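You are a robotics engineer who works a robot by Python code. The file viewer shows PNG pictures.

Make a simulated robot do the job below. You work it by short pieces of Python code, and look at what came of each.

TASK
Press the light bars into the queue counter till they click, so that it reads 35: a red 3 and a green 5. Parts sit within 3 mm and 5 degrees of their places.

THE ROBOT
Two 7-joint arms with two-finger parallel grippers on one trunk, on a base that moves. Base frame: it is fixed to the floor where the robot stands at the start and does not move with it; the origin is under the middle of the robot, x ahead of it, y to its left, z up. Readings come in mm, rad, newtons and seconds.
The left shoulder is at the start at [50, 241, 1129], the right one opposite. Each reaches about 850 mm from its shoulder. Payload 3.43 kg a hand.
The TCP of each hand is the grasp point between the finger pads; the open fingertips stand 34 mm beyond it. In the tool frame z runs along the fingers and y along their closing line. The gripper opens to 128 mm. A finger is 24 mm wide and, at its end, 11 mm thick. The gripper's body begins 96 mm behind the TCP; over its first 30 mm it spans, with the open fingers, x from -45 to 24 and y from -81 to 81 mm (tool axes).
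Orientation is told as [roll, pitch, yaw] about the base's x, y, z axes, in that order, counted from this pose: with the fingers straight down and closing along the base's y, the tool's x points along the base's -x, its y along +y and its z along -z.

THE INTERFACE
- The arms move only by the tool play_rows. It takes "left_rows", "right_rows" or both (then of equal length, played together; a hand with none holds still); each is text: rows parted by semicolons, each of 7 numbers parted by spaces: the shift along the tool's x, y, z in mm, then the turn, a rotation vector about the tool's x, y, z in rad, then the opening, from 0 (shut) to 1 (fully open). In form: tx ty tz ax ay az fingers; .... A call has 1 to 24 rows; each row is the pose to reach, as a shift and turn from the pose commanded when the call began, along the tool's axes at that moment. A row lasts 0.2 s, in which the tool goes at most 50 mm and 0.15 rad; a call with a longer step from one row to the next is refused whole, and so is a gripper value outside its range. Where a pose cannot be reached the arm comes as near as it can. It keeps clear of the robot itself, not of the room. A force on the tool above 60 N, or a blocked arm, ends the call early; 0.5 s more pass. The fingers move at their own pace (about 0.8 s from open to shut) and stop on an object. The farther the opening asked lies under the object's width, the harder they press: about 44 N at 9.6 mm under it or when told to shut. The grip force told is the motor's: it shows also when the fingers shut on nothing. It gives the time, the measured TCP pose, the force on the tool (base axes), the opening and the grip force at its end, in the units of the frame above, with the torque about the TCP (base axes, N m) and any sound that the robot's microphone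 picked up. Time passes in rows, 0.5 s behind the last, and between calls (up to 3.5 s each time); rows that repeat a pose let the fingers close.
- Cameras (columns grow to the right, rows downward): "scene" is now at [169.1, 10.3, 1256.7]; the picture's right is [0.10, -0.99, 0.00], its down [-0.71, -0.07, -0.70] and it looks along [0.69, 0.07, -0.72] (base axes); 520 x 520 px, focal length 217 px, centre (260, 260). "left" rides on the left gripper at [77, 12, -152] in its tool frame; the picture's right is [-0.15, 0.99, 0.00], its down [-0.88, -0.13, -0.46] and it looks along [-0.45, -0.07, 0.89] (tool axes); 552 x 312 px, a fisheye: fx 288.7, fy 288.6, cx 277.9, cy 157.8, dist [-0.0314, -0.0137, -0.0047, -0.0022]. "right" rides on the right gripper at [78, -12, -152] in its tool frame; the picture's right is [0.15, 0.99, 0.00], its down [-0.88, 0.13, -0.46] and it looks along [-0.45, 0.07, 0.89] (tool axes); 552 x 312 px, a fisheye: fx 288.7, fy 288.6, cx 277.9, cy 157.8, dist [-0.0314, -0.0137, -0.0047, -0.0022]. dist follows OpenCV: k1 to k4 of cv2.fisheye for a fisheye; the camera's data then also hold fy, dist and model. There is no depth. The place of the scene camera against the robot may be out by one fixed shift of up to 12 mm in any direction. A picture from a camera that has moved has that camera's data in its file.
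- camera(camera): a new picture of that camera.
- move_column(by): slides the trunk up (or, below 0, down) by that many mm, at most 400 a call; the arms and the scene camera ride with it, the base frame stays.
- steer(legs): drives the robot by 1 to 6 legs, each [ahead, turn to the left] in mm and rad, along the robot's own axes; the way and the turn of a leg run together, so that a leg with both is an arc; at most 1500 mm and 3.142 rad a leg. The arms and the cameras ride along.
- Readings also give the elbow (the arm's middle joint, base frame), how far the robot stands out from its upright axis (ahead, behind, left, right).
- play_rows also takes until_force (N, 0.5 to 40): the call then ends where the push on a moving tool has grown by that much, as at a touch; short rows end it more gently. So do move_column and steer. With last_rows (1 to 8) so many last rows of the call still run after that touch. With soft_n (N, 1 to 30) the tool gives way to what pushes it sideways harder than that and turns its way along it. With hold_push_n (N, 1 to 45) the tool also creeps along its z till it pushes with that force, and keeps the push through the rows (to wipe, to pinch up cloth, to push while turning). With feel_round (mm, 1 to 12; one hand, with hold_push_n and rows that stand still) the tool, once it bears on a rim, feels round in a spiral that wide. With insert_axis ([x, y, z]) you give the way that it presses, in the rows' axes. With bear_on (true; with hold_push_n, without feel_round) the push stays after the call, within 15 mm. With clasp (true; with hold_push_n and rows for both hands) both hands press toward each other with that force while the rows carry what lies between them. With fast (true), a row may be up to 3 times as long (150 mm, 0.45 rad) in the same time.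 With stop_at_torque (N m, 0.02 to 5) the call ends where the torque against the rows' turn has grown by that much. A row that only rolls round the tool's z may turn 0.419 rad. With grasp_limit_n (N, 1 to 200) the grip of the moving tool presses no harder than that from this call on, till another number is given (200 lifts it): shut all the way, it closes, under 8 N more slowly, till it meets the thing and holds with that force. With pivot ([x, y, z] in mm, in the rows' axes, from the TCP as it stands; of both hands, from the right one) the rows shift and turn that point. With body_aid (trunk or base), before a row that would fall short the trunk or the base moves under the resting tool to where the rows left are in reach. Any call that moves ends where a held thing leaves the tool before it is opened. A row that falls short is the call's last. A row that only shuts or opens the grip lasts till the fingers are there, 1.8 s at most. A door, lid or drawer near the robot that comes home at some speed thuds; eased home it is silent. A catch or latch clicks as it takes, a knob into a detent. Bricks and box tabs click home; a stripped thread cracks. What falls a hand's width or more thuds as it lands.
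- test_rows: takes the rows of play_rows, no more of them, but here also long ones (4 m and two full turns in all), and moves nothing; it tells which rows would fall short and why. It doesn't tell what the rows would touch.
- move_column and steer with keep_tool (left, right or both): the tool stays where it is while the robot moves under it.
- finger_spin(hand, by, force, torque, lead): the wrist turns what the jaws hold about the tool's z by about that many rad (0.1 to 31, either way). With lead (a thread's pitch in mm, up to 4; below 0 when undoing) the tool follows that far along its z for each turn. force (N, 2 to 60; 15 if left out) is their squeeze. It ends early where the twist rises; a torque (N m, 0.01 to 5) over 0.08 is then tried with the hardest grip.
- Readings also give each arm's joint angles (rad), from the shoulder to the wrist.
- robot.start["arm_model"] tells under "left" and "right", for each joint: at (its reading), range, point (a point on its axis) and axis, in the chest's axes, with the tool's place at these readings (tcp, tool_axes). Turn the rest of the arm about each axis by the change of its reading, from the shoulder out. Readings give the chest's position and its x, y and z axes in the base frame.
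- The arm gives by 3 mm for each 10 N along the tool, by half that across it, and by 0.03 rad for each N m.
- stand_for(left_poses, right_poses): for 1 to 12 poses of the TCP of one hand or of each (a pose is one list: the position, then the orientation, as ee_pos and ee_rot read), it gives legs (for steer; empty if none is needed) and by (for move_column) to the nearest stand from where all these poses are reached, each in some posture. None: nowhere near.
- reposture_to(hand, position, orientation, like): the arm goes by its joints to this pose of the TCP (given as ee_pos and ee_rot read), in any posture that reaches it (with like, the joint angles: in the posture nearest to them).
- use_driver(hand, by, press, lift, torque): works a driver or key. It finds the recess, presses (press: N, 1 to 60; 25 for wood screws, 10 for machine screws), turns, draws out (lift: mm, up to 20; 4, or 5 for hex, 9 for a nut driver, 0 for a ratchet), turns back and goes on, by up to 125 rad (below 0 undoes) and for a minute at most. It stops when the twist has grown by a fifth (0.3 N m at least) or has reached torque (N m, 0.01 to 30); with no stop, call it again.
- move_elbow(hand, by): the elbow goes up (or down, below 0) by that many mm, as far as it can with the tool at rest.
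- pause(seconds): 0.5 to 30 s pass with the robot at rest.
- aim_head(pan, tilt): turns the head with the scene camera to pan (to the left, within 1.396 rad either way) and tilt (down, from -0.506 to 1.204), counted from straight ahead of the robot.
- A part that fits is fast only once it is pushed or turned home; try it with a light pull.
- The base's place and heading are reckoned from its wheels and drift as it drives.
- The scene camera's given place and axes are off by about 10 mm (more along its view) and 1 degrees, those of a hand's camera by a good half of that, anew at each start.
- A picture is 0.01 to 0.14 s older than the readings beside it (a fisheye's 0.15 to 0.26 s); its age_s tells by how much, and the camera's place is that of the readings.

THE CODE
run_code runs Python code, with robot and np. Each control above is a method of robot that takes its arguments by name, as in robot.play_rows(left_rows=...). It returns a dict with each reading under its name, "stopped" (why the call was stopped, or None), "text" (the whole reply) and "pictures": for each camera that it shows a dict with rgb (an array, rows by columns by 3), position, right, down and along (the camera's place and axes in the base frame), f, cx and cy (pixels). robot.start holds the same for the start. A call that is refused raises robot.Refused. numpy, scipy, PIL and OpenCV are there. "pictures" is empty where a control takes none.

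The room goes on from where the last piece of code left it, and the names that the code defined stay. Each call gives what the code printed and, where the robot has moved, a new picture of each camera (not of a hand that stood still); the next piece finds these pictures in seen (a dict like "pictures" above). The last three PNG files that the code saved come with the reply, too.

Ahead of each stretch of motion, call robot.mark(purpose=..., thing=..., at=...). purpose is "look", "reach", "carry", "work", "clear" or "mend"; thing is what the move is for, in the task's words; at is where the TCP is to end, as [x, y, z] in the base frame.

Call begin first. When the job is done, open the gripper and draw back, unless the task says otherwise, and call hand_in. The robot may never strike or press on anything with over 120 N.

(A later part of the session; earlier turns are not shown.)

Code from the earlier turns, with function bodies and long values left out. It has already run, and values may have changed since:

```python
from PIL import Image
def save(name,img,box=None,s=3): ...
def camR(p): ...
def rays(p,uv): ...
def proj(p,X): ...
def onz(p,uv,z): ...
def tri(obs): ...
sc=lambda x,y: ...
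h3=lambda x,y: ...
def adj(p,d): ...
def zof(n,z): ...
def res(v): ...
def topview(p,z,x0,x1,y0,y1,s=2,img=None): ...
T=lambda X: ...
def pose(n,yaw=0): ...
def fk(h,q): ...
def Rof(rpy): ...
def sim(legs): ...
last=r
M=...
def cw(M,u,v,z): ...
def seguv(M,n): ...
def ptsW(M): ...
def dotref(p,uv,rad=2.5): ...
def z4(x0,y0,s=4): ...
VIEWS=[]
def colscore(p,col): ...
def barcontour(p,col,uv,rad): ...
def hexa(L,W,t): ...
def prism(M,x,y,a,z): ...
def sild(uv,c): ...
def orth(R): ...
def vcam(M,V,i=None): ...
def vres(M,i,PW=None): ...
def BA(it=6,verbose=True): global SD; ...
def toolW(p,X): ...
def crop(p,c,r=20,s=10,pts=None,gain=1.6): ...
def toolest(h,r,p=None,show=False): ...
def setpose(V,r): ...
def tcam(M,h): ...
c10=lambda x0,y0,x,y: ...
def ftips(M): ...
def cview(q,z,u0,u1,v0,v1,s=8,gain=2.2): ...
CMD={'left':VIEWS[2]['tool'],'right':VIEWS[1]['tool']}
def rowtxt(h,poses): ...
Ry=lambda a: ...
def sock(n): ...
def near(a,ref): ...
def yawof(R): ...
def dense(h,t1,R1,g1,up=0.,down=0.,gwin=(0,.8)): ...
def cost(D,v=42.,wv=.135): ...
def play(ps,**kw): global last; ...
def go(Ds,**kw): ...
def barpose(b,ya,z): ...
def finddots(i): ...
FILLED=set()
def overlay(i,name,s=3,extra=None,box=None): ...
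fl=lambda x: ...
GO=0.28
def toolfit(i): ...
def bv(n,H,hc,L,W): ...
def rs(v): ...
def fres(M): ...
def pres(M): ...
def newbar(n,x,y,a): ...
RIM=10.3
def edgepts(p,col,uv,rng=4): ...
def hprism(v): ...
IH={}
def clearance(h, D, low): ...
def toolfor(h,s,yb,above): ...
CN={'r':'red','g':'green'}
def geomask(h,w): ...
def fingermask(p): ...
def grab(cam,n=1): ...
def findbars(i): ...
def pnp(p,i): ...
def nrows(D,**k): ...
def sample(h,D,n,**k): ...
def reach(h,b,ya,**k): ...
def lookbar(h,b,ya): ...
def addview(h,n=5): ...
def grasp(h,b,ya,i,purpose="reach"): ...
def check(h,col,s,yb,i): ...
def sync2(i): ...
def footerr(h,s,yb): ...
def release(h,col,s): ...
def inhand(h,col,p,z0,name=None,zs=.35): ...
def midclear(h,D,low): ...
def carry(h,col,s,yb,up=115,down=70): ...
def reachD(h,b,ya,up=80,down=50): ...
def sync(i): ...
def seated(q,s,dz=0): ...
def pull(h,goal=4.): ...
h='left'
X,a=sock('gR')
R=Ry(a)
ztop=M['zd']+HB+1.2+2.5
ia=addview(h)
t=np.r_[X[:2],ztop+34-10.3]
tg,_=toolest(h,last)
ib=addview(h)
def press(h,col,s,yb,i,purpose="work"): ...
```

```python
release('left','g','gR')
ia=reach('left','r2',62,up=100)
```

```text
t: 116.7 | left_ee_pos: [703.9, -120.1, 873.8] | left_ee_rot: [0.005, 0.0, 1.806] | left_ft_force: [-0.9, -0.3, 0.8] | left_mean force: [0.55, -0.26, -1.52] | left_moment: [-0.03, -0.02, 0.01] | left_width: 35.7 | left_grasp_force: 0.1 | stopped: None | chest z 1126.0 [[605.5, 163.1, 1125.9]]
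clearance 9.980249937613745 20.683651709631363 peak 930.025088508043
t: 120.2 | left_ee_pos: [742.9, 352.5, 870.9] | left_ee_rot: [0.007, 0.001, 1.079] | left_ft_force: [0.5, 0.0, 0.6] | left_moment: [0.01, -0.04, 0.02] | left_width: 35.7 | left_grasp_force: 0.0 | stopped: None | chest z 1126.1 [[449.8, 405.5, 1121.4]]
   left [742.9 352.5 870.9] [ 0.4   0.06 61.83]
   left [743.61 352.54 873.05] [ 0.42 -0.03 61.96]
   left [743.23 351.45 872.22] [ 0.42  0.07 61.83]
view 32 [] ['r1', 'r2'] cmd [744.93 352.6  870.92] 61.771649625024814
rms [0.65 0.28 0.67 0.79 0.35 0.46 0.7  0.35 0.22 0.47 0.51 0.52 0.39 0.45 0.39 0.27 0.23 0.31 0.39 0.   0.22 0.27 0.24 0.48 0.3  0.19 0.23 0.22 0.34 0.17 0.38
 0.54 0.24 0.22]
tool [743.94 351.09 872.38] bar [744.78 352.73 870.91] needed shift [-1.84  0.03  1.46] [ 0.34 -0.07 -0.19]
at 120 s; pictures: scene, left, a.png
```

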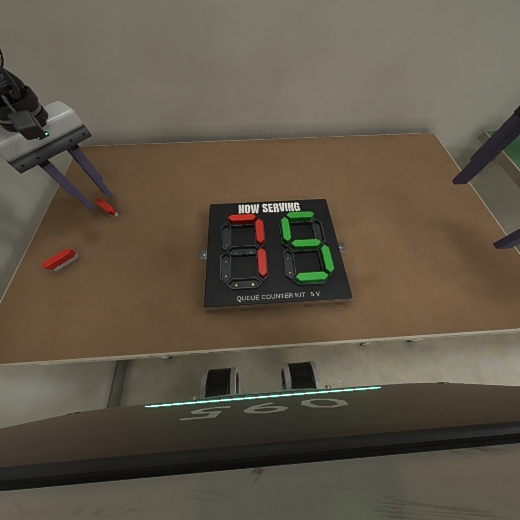

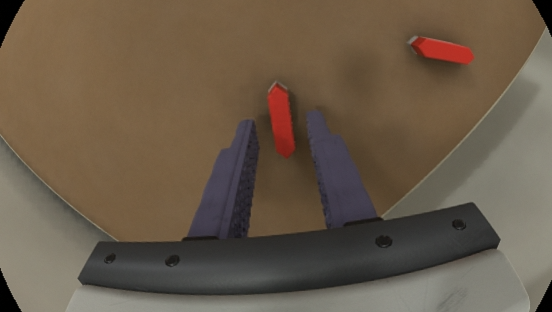

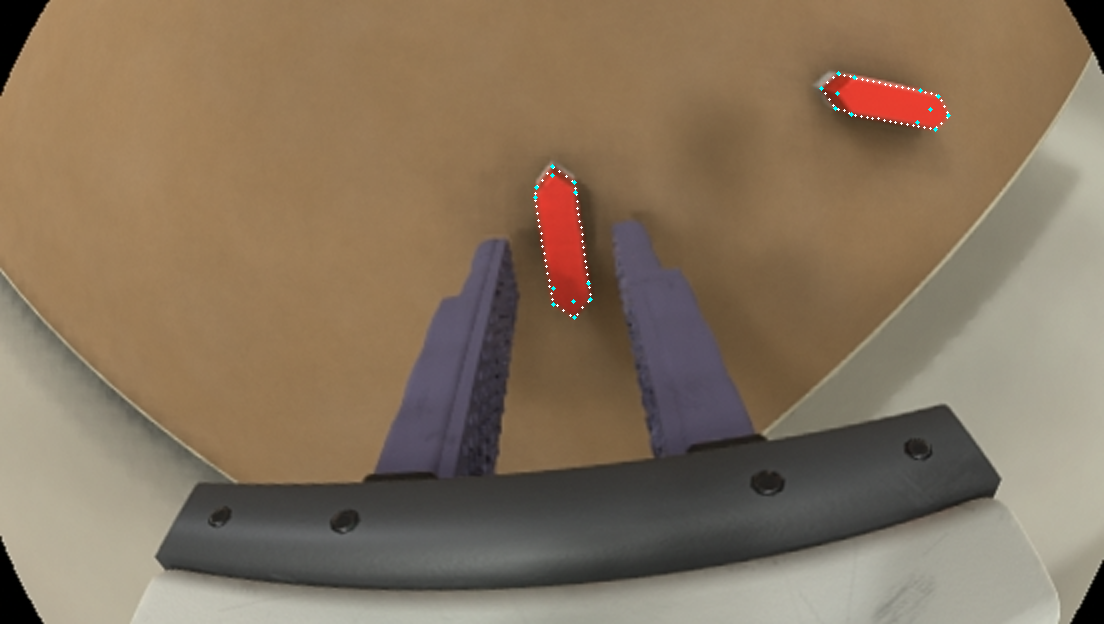

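```python
grasp('left','r2',62,ia)
ib=carry('left','r','gL',103,down=70)
```

```text
t: 122.1 | left_ee_pos: [743.1, 353.2, 846.9] | left_ee_rot: [0.0, 0.0, 1.081] | left_ft_force: [0.0, 0.1, 0.1] | left_moment: [0.04, 0.0, -0.01] | left_width: 13.9 | left_grasp_force: 43.6 | stopped: None | chest z 1126.1 [[447.4, 406.6, 1108.2]]
grip at [743.41 353.21 847.57] cmd [744.78 352.73 846.41]
in hand x,y,ztop,deg [ 0.23 -0.12 24.57  0.01] rms 0.25 44
clearance 6.567704093268162 24.21113108346091 peak 937.0831759641867
t: 125.1 | left_ee_pos: [675.8, 0.5, 889.5] | left_ee_rot: [0.002, 0.0, 1.804] | left_ft_force: [0.5, 0.2, -0.6] | left_moment: [-0.03, -0.04, 0.04] | left_width: 13.9 | left_grasp_force: 44.2 | stopped: None | chest z 1125.3 [[570.1, 282.1, 1130.3]]
   left [675.8   0.5 889.5] [  0.11   0.   103.37]
   left [674.58   0.11 888.73] [  0.06   0.02 103.26]
   left [674.66  -0.44 888.08] [  0.08   0.   103.31]
view 33 ['dL+', 'dL-', 'eL-', 'fL+'] [] cmd [673.95   0.52 887.58] 103.47279995454167
rms [0.65 0.28 0.67 0.79 0.35 0.46 0.7  0.35 0.22 0.47 0.51 0.52 0.39 0.45 0.39 0.27 0.23 0.31 0.39 0.   0.22 0.27 0.24 0.48 0.3  0.18 0.23 0.22 0.34 0.17 0.38
 0.54 0.24 0.2  2.73]
rms [0.65 0.28 0.67 0.79 0.35 0.46 0.7  0.35 0.22 0.47 0.51 0.52 0.39 0.45 0.39 0.27 0.23 0.31 0.39 0.   0.22 0.27 0.24 0.48 0.3  0.18 0.23 0.22 0.33 0.17 0.38
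 0.55 0.24 0.2  0.32]
in hand x,y,ztop,deg [ 0.14  0.01 24.39  0.04] rms 0.45 43
vis [674.94  -0.73 887.29] needed shift of bar foot [-1.43  0.45 -1.12] turn [ 0.12 -0.06 -0.2 ]
read [675.01   0.06 888.77] needed shift of bar foot [-0.63  0.74  0.36] turn [ 0.08 -0.01 -0.19]
at 125 s; pictures: scene, left, a.png
```

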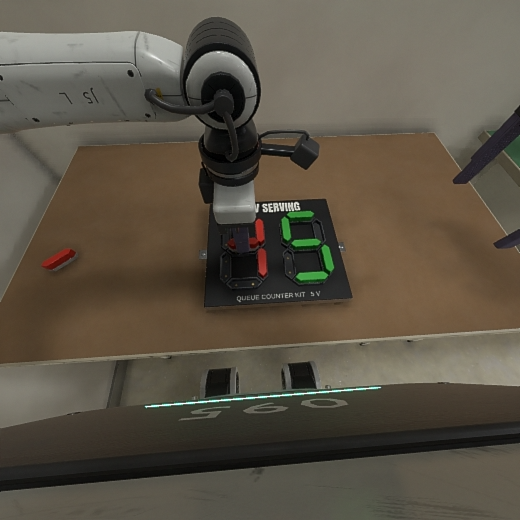

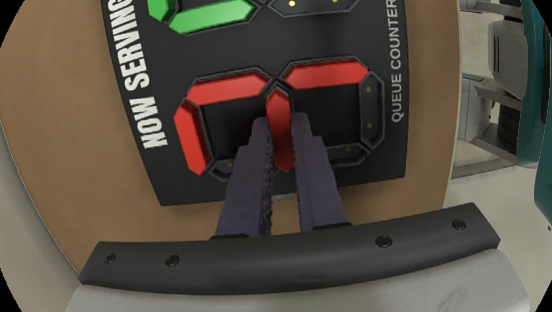

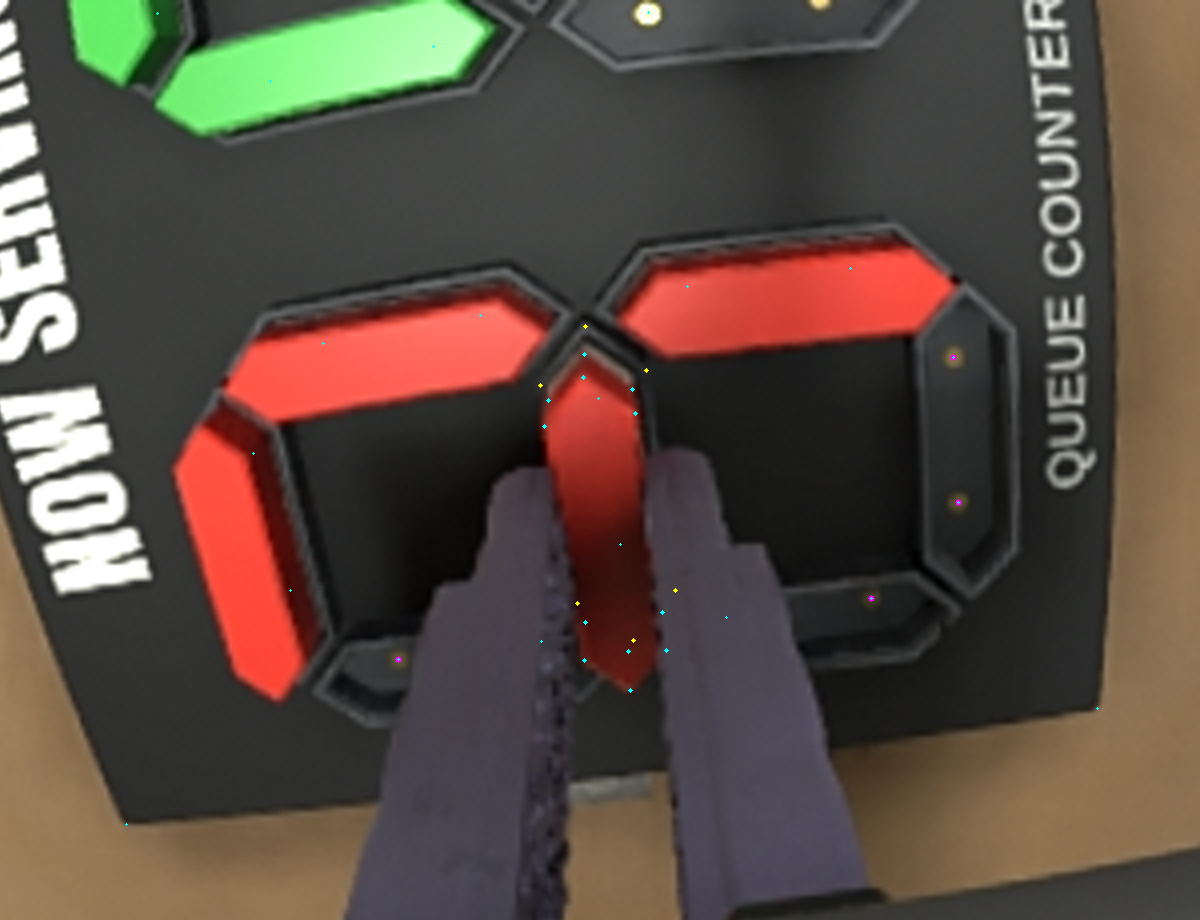

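```python
def pull(h,goal=4.):
    z0=toolest(h,last)[0][2]
    for k in range(3):
        t,R=CMD[h];F=last[h+'_ft_force'][2];d=(F+goal)/2.35
        if k==0 and F>9 and not last['stopped']:d=8.2+(F-14)*.15
        r=play({h:[(t+[0,0,z],R,0.) for z in((d*.55,d*.95,d) if d>3 else (d*.9,d))]})
        print('pull',d,r[h+'_ft_force'][2],'rose',toolest(h,last)[0][2]-z0)
        if r[h+'_ft_force'][2]<-2:break
    assert r[h+'_ft_force'][2]<-2
press('left','r','gL',103,ib)
```

```text
err 1.3583041152021431
t: 125.8 | left_ee_pos: [672.9, 1.8, 885.0] | left_ee_rot: [0.001, -0.001, 1.813] | left_ft_force: [0.0, -1.0, 0.0] | left_moment: [0.02, 0.02, -0.01] | left_width: 13.9 | left_grasp_force: 43.4 | stopped: None | chest z 1125.3 [[570.8, 283.9, 1128.0]]
   left [672.9   1.8 885. ] [  0.06  -0.06 103.88]
   left [673.53   1.73 885.49] [  0.03   0.02 103.89]
   left [673.43   0.24 883.65] [  0.01  -0.04 103.8 ]
view 34 ['dL+', 'dL-', 'eL-', 'fL+'] [] cmd [674.09   0.48 884.91] 103.4948073814768
rms [0.65 0.28 0.67 0.79 0.35 0.46 0.7  0.35 0.22 0.47 0.51 0.52 0.39 0.45 0.39 0.27 0.23 0.31 0.39 0.   0.22 0.27 0.24 0.48 0.3  0.18 0.23 0.22 0.34 0.17 0.38
 0.55 0.24 0.2  0.31 2.03]
in hand x,y,ztop,deg [ 0.28  0.03 24.23  0.03] rms 0.41 43
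vis [673.95   1.16 883.83] needed shift of bar foot [ 0.54  0.04 -4.43] turn [ 0.01 -0.01  0.31]
read [673.28   1.26 884.71] needed shift of bar foot [ 0.82 -0.6  -3.55] turn [0.03 0.03 0.36]
err 0.8160021228009382
t: 127.7 | left_ee_pos: [673.9, 0.7, 871.6] | left_ee_rot: [-0.002, 0.002, 1.803] | left_ft_force: [-0.9, -0.6, 16.3] | left_moment: [0.04, 0.06, -0.01] | left_width: 13.9 | left_grasp_force: 43.6 | heard: snap | stopped: None | chest z 1124.4 [[570.2, 281.6, 1124.1]]
above seat -0.47091580994504056
t: 128.4 | left_ee_pos: [673.8, 0.6, 871.7] | left_ee_rot: [-0.003, 0.0, 1.803] | left_ft_force: [2.7, -0.2, -5.1] | left_moment: [-0.03, -0.12, 0.03] | left_width: 13.9 | left_grasp_force: 43.5 | stopped: None | chest z 1123.1 [[572.7, 280.7, 1125.5]]
pull 8.545 -5.1 rose -0.2759294217612478
at 128 s; pictures: scene, left, a.png
```

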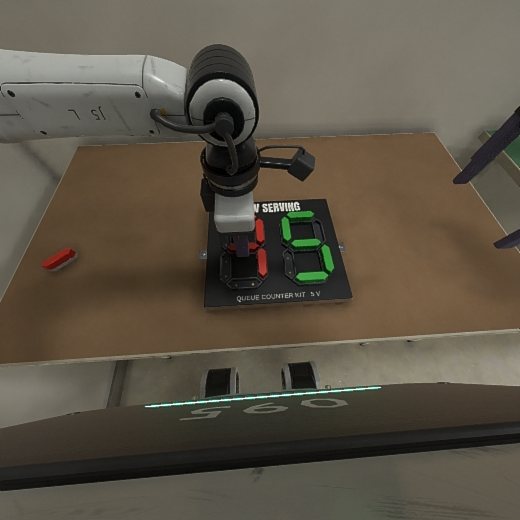

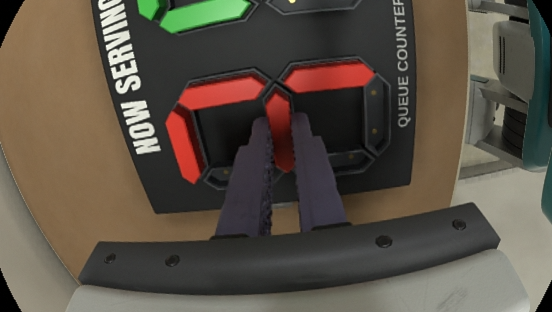

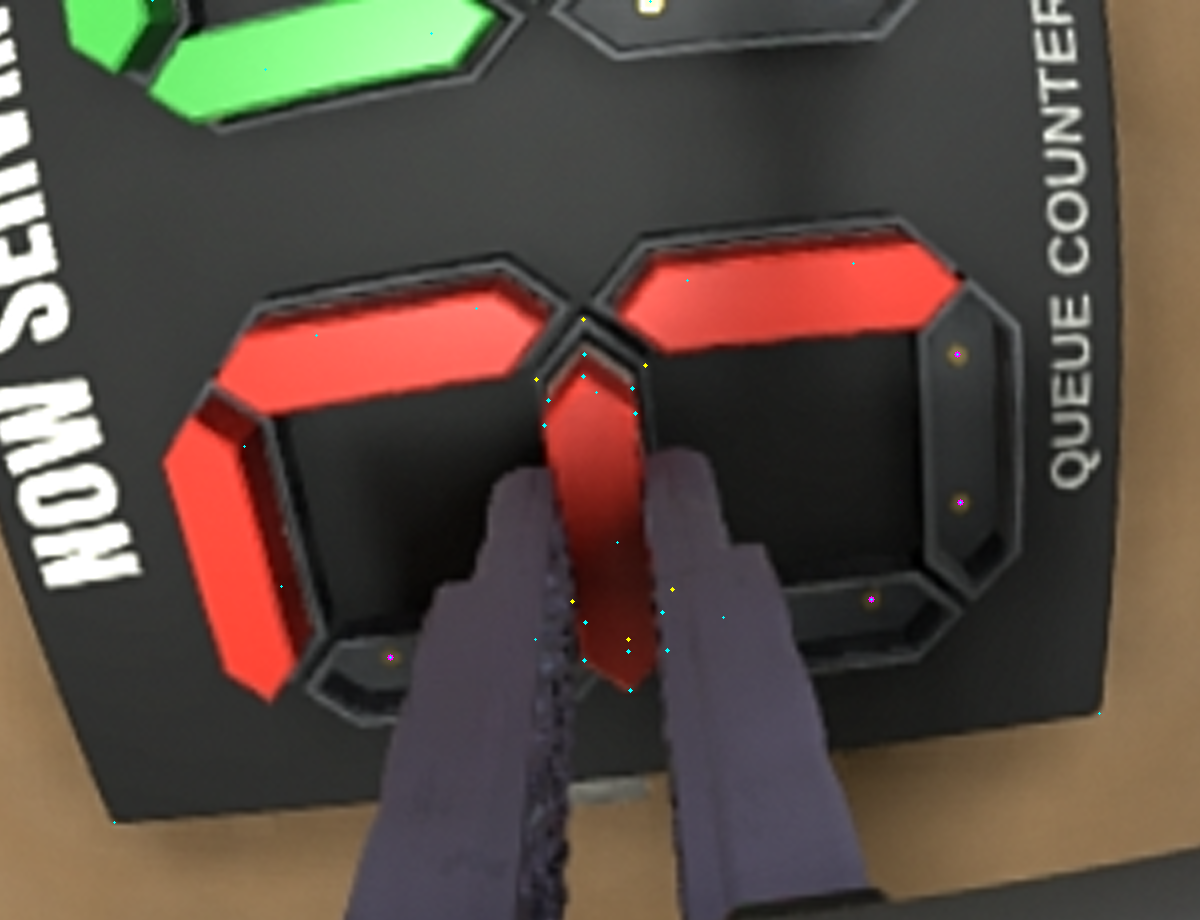

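```python
release('left','r','gL')
ia=reach('left','r1',143,up=75)
print(last['stands out'])
```

```text
t: 129.6 | left_ee_pos: [673.9, 0.6, 871.8] | left_ee_rot: [-0.002, 0.0, 1.803] | left_ft_force: [0.1, -0.7, 0.6] | left_mean force: [0.35, 0.22, -0.12] | left_moment: [-0.07, 0.0, 0.02] | left_width: 35.6 | left_grasp_force: 0.0 | stopped: None | chest z 1123.4 [[572.7, 280.7, 1125.5]]
clearance 10.331523196423042 19.7322952504051 peak 920.3502425865569
t: 132.3 | left_ee_pos: [597.5, 379.6, 872.1] | left_ee_rot: [-0.001, -0.002, 2.498] | left_ft_force: [-0.1, 0.4, 0.1] | left_moment: [-0.02, 0.05, 0.0] | left_width: 35.6 | left_grasp_force: 0.0 | stopped: None | chest z 1123.9 [[305.7, 447.0, 1122.2]]
   left [597.5 379.6 872.1] [ -0.06  -0.11 143.14]
   left [597.9  379.03 871.  ] [ -0.14  -0.04 143.14]
   left [597.67 378.13 870.28] [ -0.14  -0.04 143.14]
view 35 [] ['r1'] cmd [596.68 377.77 870.94] 143.52664314715804
rms [0.65 0.28 0.67 0.79 0.35 0.46 0.7  0.35 0.22 0.47 0.51 0.52 0.39 0.45 0.38 0.27 0.23 0.3  0.39 0.   0.22 0.27 0.24 0.48 0.3  0.19 0.23 0.23 0.34 0.17 0.37
 0.54 0.25 0.2  0.31 0.22 0.44]
tool [598.35 376.12 874.62] bar [596.73 378.07 870.9 ] needed shift [-2.46 -0.58  3.73] [-0.01  0.05 -0.22]
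[464.0, 280.0, 602.0, 605.0]
at 132 s; pictures: scene, left, a.png
```

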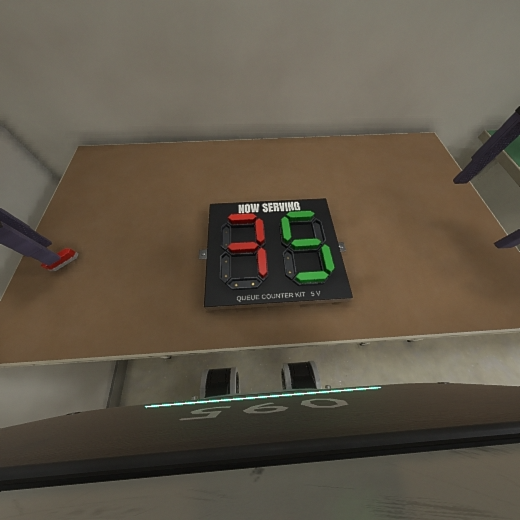

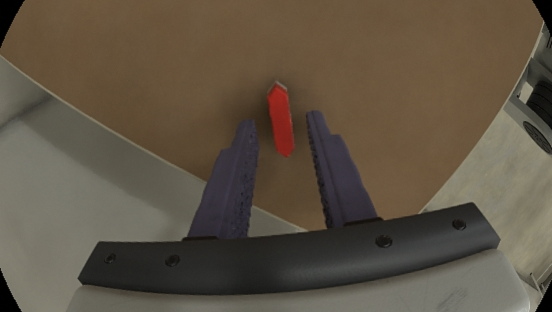

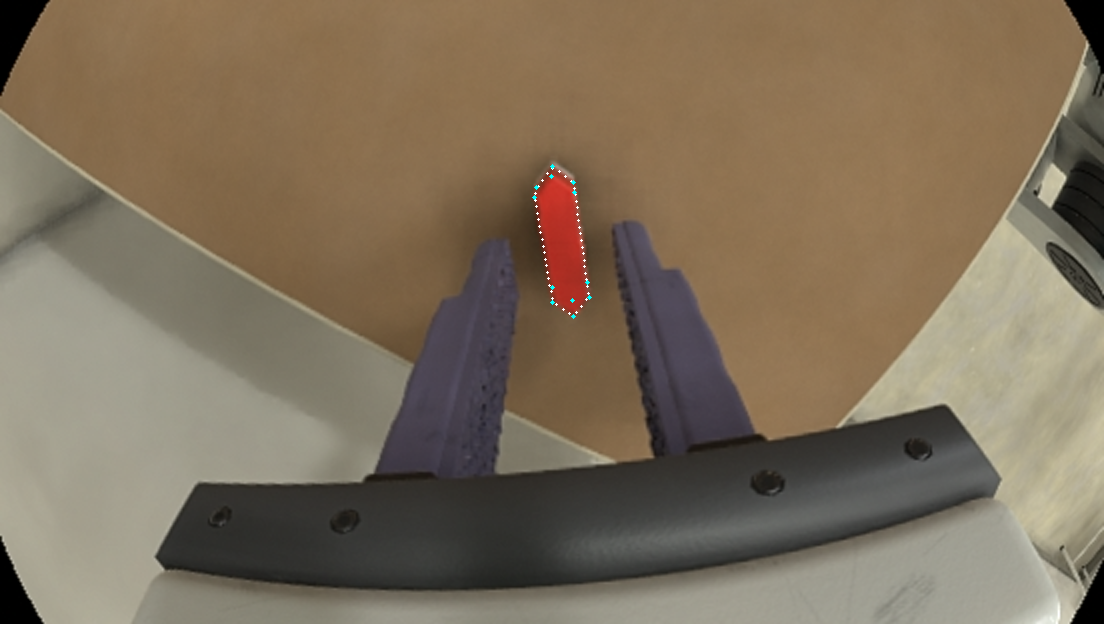

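```python
grasp('left','r1',143,ia)
ib=carry('left','r','dL',103,down=65)
```

```text
t: 134.1 | left_ee_pos: [594.4, 377.3, 845.8] | left_ee_rot: [-0.003, -0.001, 2.506] | left_ft_force: [-0.6, 0.5, 0.4] | left_moment: [0.02, 0.0, 0.02] | left_width: 13.9 | left_grasp_force: 44.1 | stopped: None | chest z 1123.9 [[307.7, 447.6, 1117.4]]
grip at [595.53 377.13 846.1 ] cmd [596.73 378.07 846.4 ]
in hand x,y,ztop,deg [-0.06 -0.02 23.25 -0.03] rms 0.23 42
clearance 6.45683462710133 24.859984112538946 peak 934.2833299660388
t: 137.1 | left_ee_pos: [605.4, -18.1, 885.0] | left_ee_rot: [0.002, -0.002, 1.807] | left_ft_force: [-0.5, 0.4, 0.1] | left_moment: [0.01, 0.03, 0.05] | left_width: 13.9 | left_grasp_force: 43.8 | stopped: None | chest z 1124.1 [[573.7, 281.0, 1135.0]]
   left [605.4 -18.1 885. ] [  0.11  -0.11 103.54]
   left [604.32 -17.03 884.21] [  0.13  -0.27 103.5 ]
   left [604.66 -17.79 886.07] [  0.01  -0.2  103.49]
view 36 ['eR+', 'fL+'] [] cmd [604.14 -16.37 886.24] 103.42449052365512
rms [0.65 0.28 0.67 0.79 0.35 0.46 0.7  0.35 0.22 0.47 0.51 0.52 0.39 0.45 0.38 0.27 0.23 0.3  0.39 0.   0.22 0.27 0.24 0.48 0.3  0.19 0.23 0.23 0.34 0.17 0.37
 0.54 0.25 0.2  0.3  0.22 0.38 3.08]
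rms [0.65 0.28 0.67 0.79 0.35 0.46 0.7  0.35 0.22 0.47 0.51 0.52 0.39 0.45 0.38 0.27 0.23 0.3  0.39 0.   0.22 0.27 0.24 0.48 0.3  0.19 0.23 0.23 0.33 0.17 0.37
 0.54 0.24 0.2  0.31 0.22 0.38 0.44]
in hand x,y,ztop,deg [ 0.08 -0.11 23.23 -0.01] rms 0.33 44
vis [605.76 -17.2  886.94] needed shift of bar foot [-1.1   1.52 -0.27] turn [-0.01  0.25  0.02]
read [604.79 -17.64 885.09] needed shift of bar foot [-1.36  0.41 -2.11] turn [0.08 0.2  0.06]
at 137 s; pictures: scene, left, a.png
```

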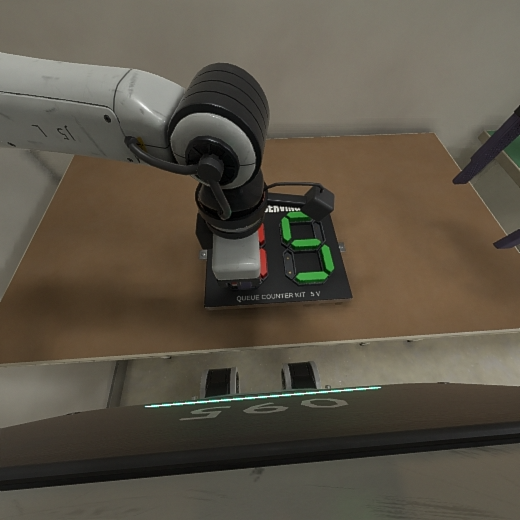

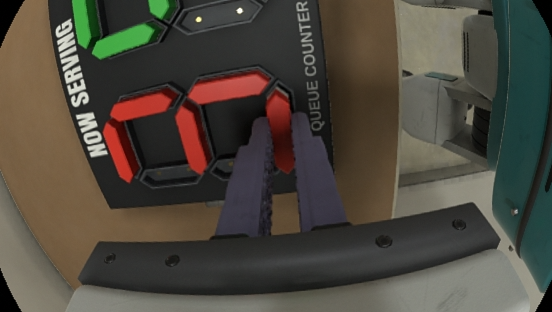

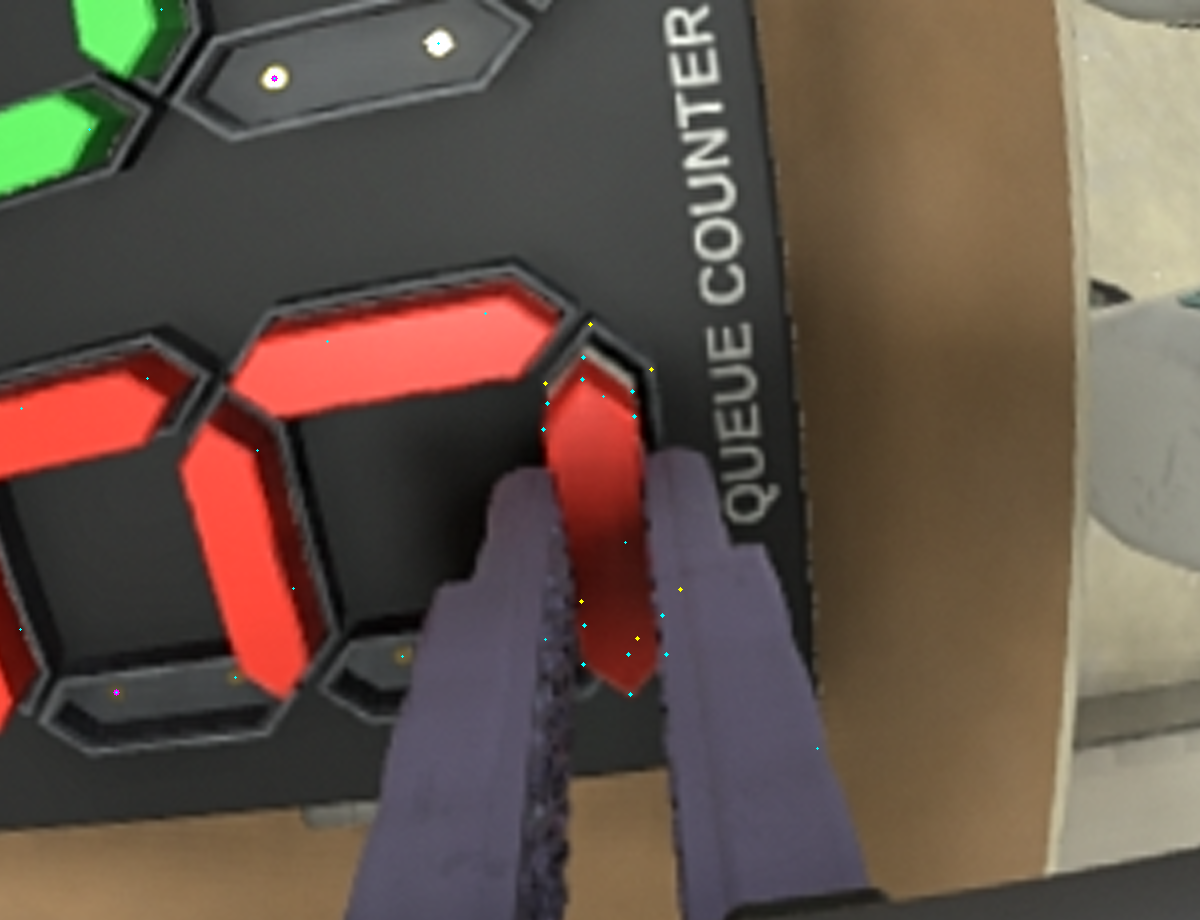

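```python
press('left','r','dL',103,ib)
```

```text
err 1.6557738338073364
t: 137.8 | left_ee_pos: [602.8, -15.5, 884.9] | left_ee_rot: [0.002, -0.002, 1.807] | left_ft_force: [-0.7, 0.6, -0.7] | left_moment: [-0.03, -0.03, -0.02] | left_width: 13.9 | left_grasp_force: 44.0 | stopped: None | chest z 1124.1 [[571.3, 281.8, 1136.2]]
   left [602.8 -15.5 884.9] [  0.11  -0.11 103.54]
   left [602.21 -15.79 883.4 ] [  0.14  -0.19 103.43]
   left [603.   -16.19 885.03] [  0.05  -0.25 103.51]
view 37 ['eL+', 'eR+', 'fL+'] [] cmd [603.98 -16.28 883.71] 103.44081951912018
rms [0.65 0.28 0.67 0.79 0.35 0.46 0.7  0.35 0.22 0.47 0.51 0.52 0.39 0.45 0.38 0.27 0.23 0.3  0.39 0.   0.22 0.27 0.24 0.48 0.3  0.19 0.23 0.23 0.33 0.17 0.37
 0.54 0.24 0.2  0.31 0.22 0.38 0.41 1.74]
in hand x,y,ztop,deg [ 0.08 -0.12 23.21 -0.01] rms 0.31 43
vis [603.61 -15.76 883.92] needed shift of bar foot [ 0.71 -0.22 -3.29] turn [0.04 0.16 0.06]
read [602.67 -15.83 884.44] needed shift of bar foot [ 0.89 -1.2  -2.77] turn [0.1  0.19 0.05]
err 0.9954969583362189
t: 139.8 | left_ee_pos: [603.2, -16.8, 872.6] | left_ee_rot: [-0.004, 0.001, 1.807] | left_ft_force: [0.3, 1.9, 17.9] | left_moment: [0.31, 0.07, 0.0] | left_width: 13.9 | left_grasp_force: 44.3 | heard: snap | stopped: None | chest z 1126.1 [[573.0, 281.9, 1128.3]]
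above seat 1.745765896792932
t: 140.5 | left_ee_pos: [603.1, -16.5, 873.0] | left_ee_rot: [-0.006, 0.007, 1.804] | left_ft_force: [1.5, -0.9, -5.3] | left_moment: [0.01, -0.01, 0.02] | left_width: 13.9 | left_grasp_force: 44.0 | stopped: None | chest z 1125.1 [[572.3, 280.8, 1127.6]]
pull 8.784999999999998 -5.3 rose 0.11728416430753441
at 141 s; pictures: scene, left, a.png
```

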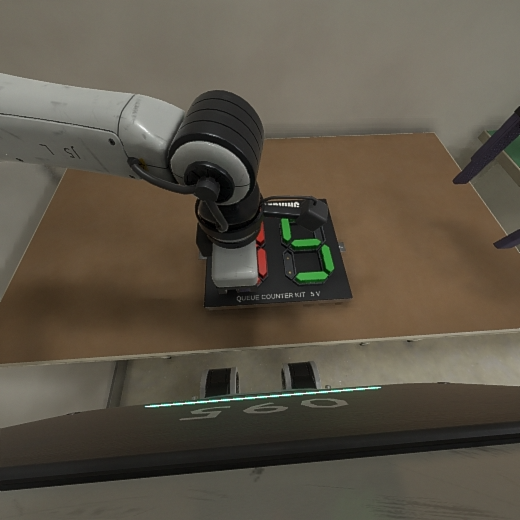

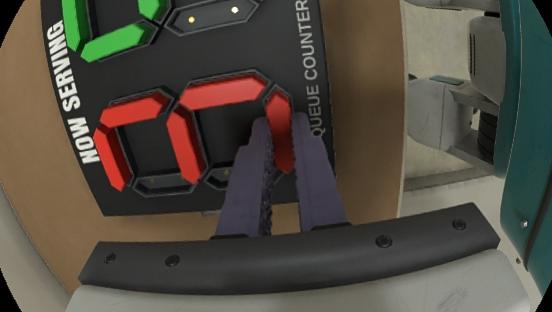

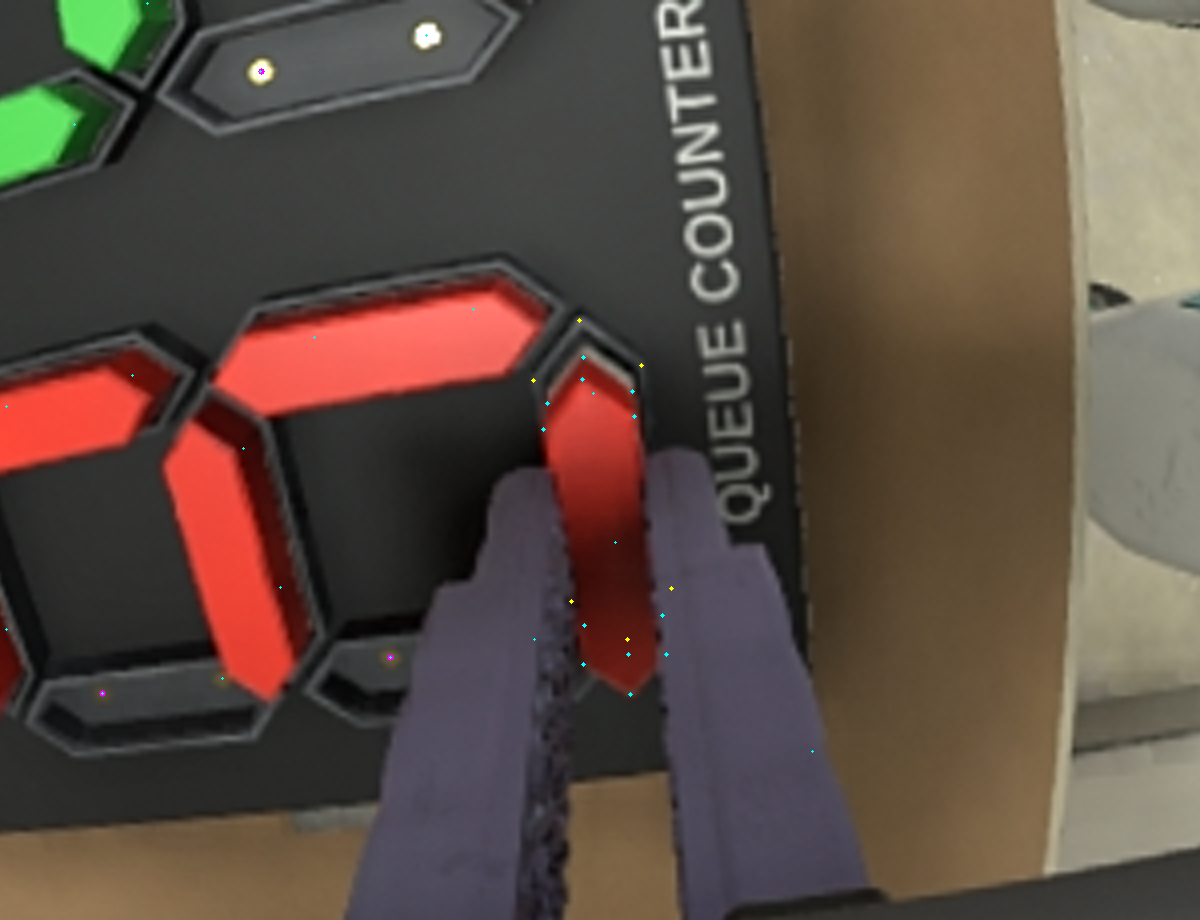

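```python
release('left','r','dL')
t=cw(M,-15,225,990.);D=dense('left',t,Ry(np.radians(25)),1.,up=90,gwin=(.35,.9));print(clearance('left',D,0),midclear('left',D,0))
robot.mark(purpose="clear",thing="queue counter",at=fl(t))
go({'left':D})
iz=addview('left',8);BA(2,False);finddots(iz);BA(2,False)
sz=grab('scene',10);VIEWS.append(dict(cam='scene',p=sz,stand=1,pts={},bars={},ps=np.array([2,2,2,.004,.004,.004])));js=len(VIEWS)-1
finddots(js);BA(2,False);print(VIEWS[js]['pts'].keys(),VIEWS[iz]['pts'].keys())
for i,nm,r_,s_ in[(iz,'a.png',85,8),(js,'b.png',70,9)]:
    q=vcam(M,VIEWS[i],i);uv=np.vstack([seated(q,s)[:6] for s in FILLED])
    Image.fromarray(crop(q,uv.mean(0),r_,s_,uv,1.5)).save(nm)
print(sorted(FILLED))
```

```text
t: 141.7 | left_ee_pos: [603.7, -16.7, 873.1] | left_ee_rot: [-0.004, 0.007, 1.804] | left_ft_force: [-0.3, 0.0, 0.0] | left_mean force: [0.08, 0.05, 0.38] | left_moment: [-0.01, 0.0, -0.01] | left_width: 35.6 | left_grasp_force: 0.2 | stopped: None | chest z 1125.5 [[571.9, 283.1, 1127.2]]
10.295700400557084 51.076564222750065
t: 145.0 | left_ee_pos: [621.9, 157.6, 988.7] | left_ee_rot: [-0.005, -0.003, 0.437] | left_ft_force: [-0.9, 0.5, 0.4] | left_moment: [-0.04, 0.02, -0.02] | left_width: 128.0 | left_grasp_force: 0.1 | stopped: None | chest z 1125.2 [[462.3, 401.3, 1150.6]]
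   left [621.9 157.6 988.7] [-0.29 -0.17 25.04]
   left [621.37 156.28 989.45] [-0.19 -0.12 24.95]
   left [621.   155.1  988.94] [-0.21 -0.07 24.99]
view 38 ['eL+', 'eL-', 'eR+', 'eR-', 'fL-'] [] cmd [621.72 154.52 990.  ] 25.000000000000004
rms [0.65 0.28 0.67 0.79 0.35 0.46 0.7  0.35 0.22 0.47 0.51 0.52 0.39 0.45 0.38 0.27 0.23 0.3  0.39 0.   0.22 0.27 0.24 0.48 0.3  0.19 0.23 0.23 0.33 0.17 0.36
 0.54 0.24 0.2  0.31 0.21 0.38 0.41 0.25 0.21]
rms [0.65 0.28 0.67 0.79 0.35 0.46 0.7  0.35 0.22 0.47 0.51 0.52 0.39 0.45 0.38 0.27 0.23 0.3  0.39 0.   0.22 0.27 0.24 0.48 0.3  0.19 0.23 0.23 0.33 0.17 0.36
 0.54 0.24 0.2  0.31 0.21 0.38 0.41 0.25 0.21]
rms [0.65 0.28 0.67 0.8  0.35 0.46 0.7  0.35 0.22 0.47 0.51 0.52 0.39 0.45 0.38 0.27 0.23 0.3  0.39 0.   0.22 0.27 0.24 0.48 0.3  0.19 0.23 0.23 0.33 0.17 0.36
 0.54 0.24 0.2  0.31 0.21 0.38 0.41 0.25 0.21 0.44]
dict_keys(['eL+', 'fL+', 'eR+', 'eR-']) dict_keys(['eL+', 'eL-', 'fL-', 'eR+', 'eR-'])
['aL', 'aR', 'bL', 'cL', 'cR', 'dL', 'dR', 'fR', 'gL', 'gR']
at 145 s; pictures: scene, left, a.png, b.png
```

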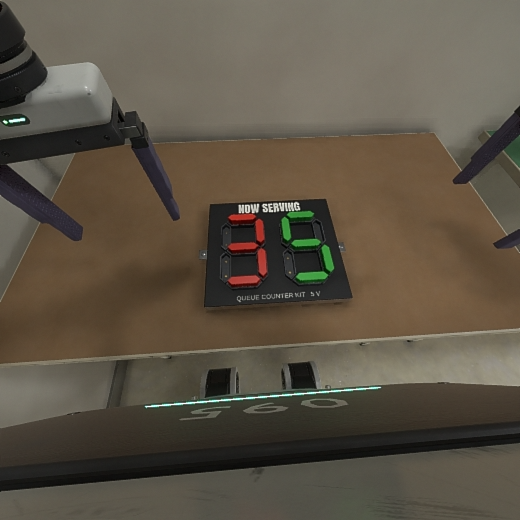

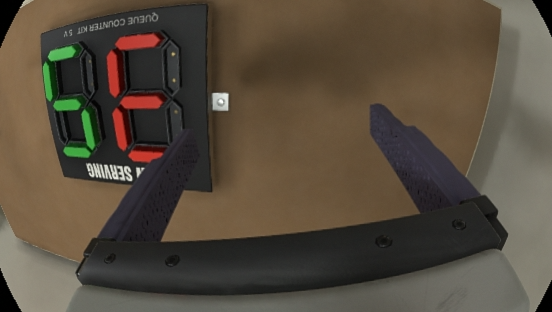

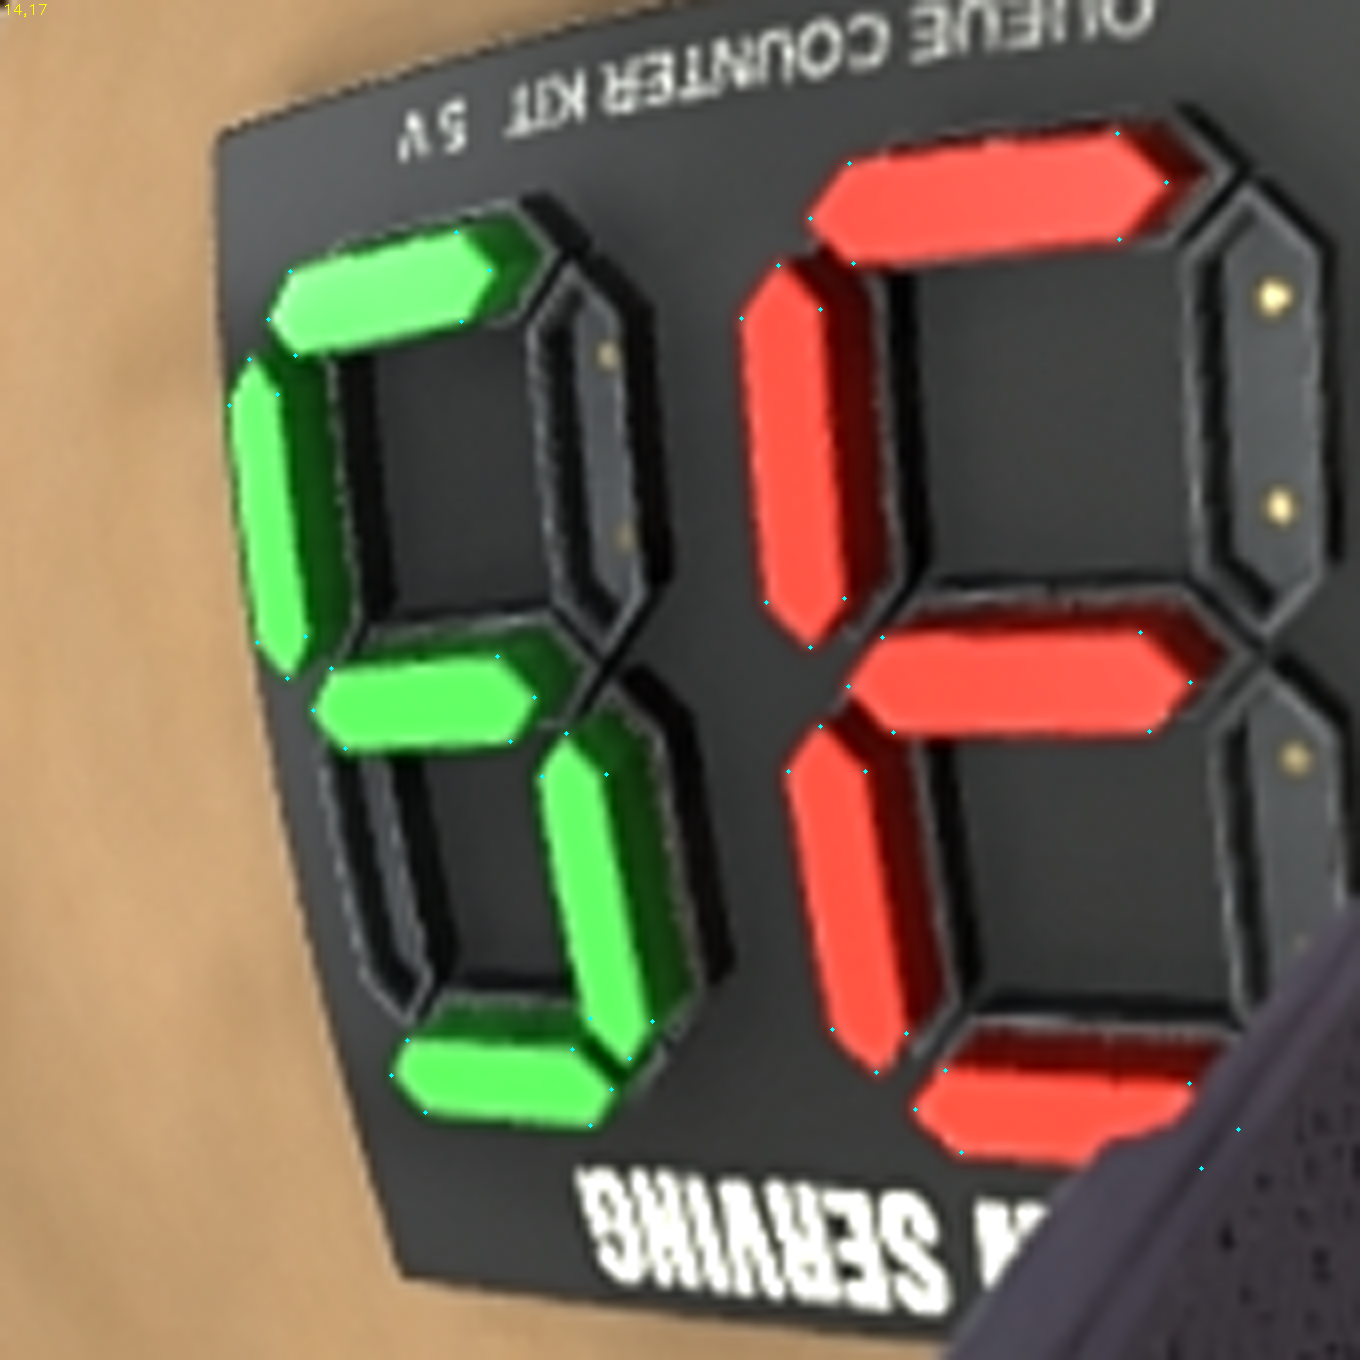

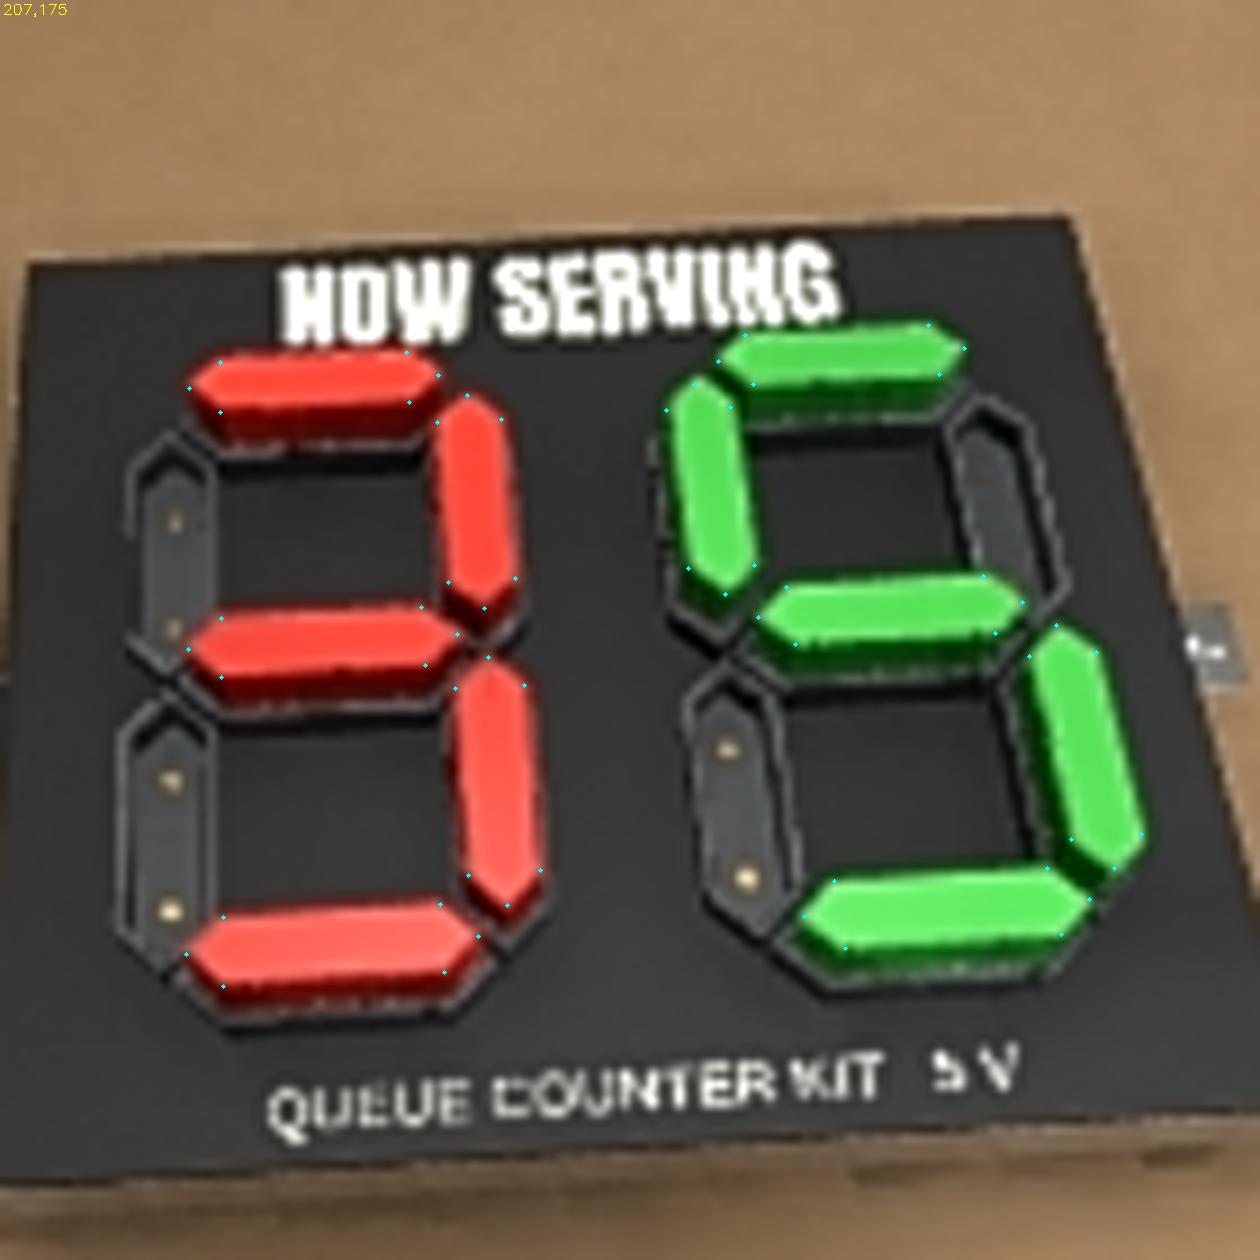

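Request:
hand_in()

```text
Handed in.
```

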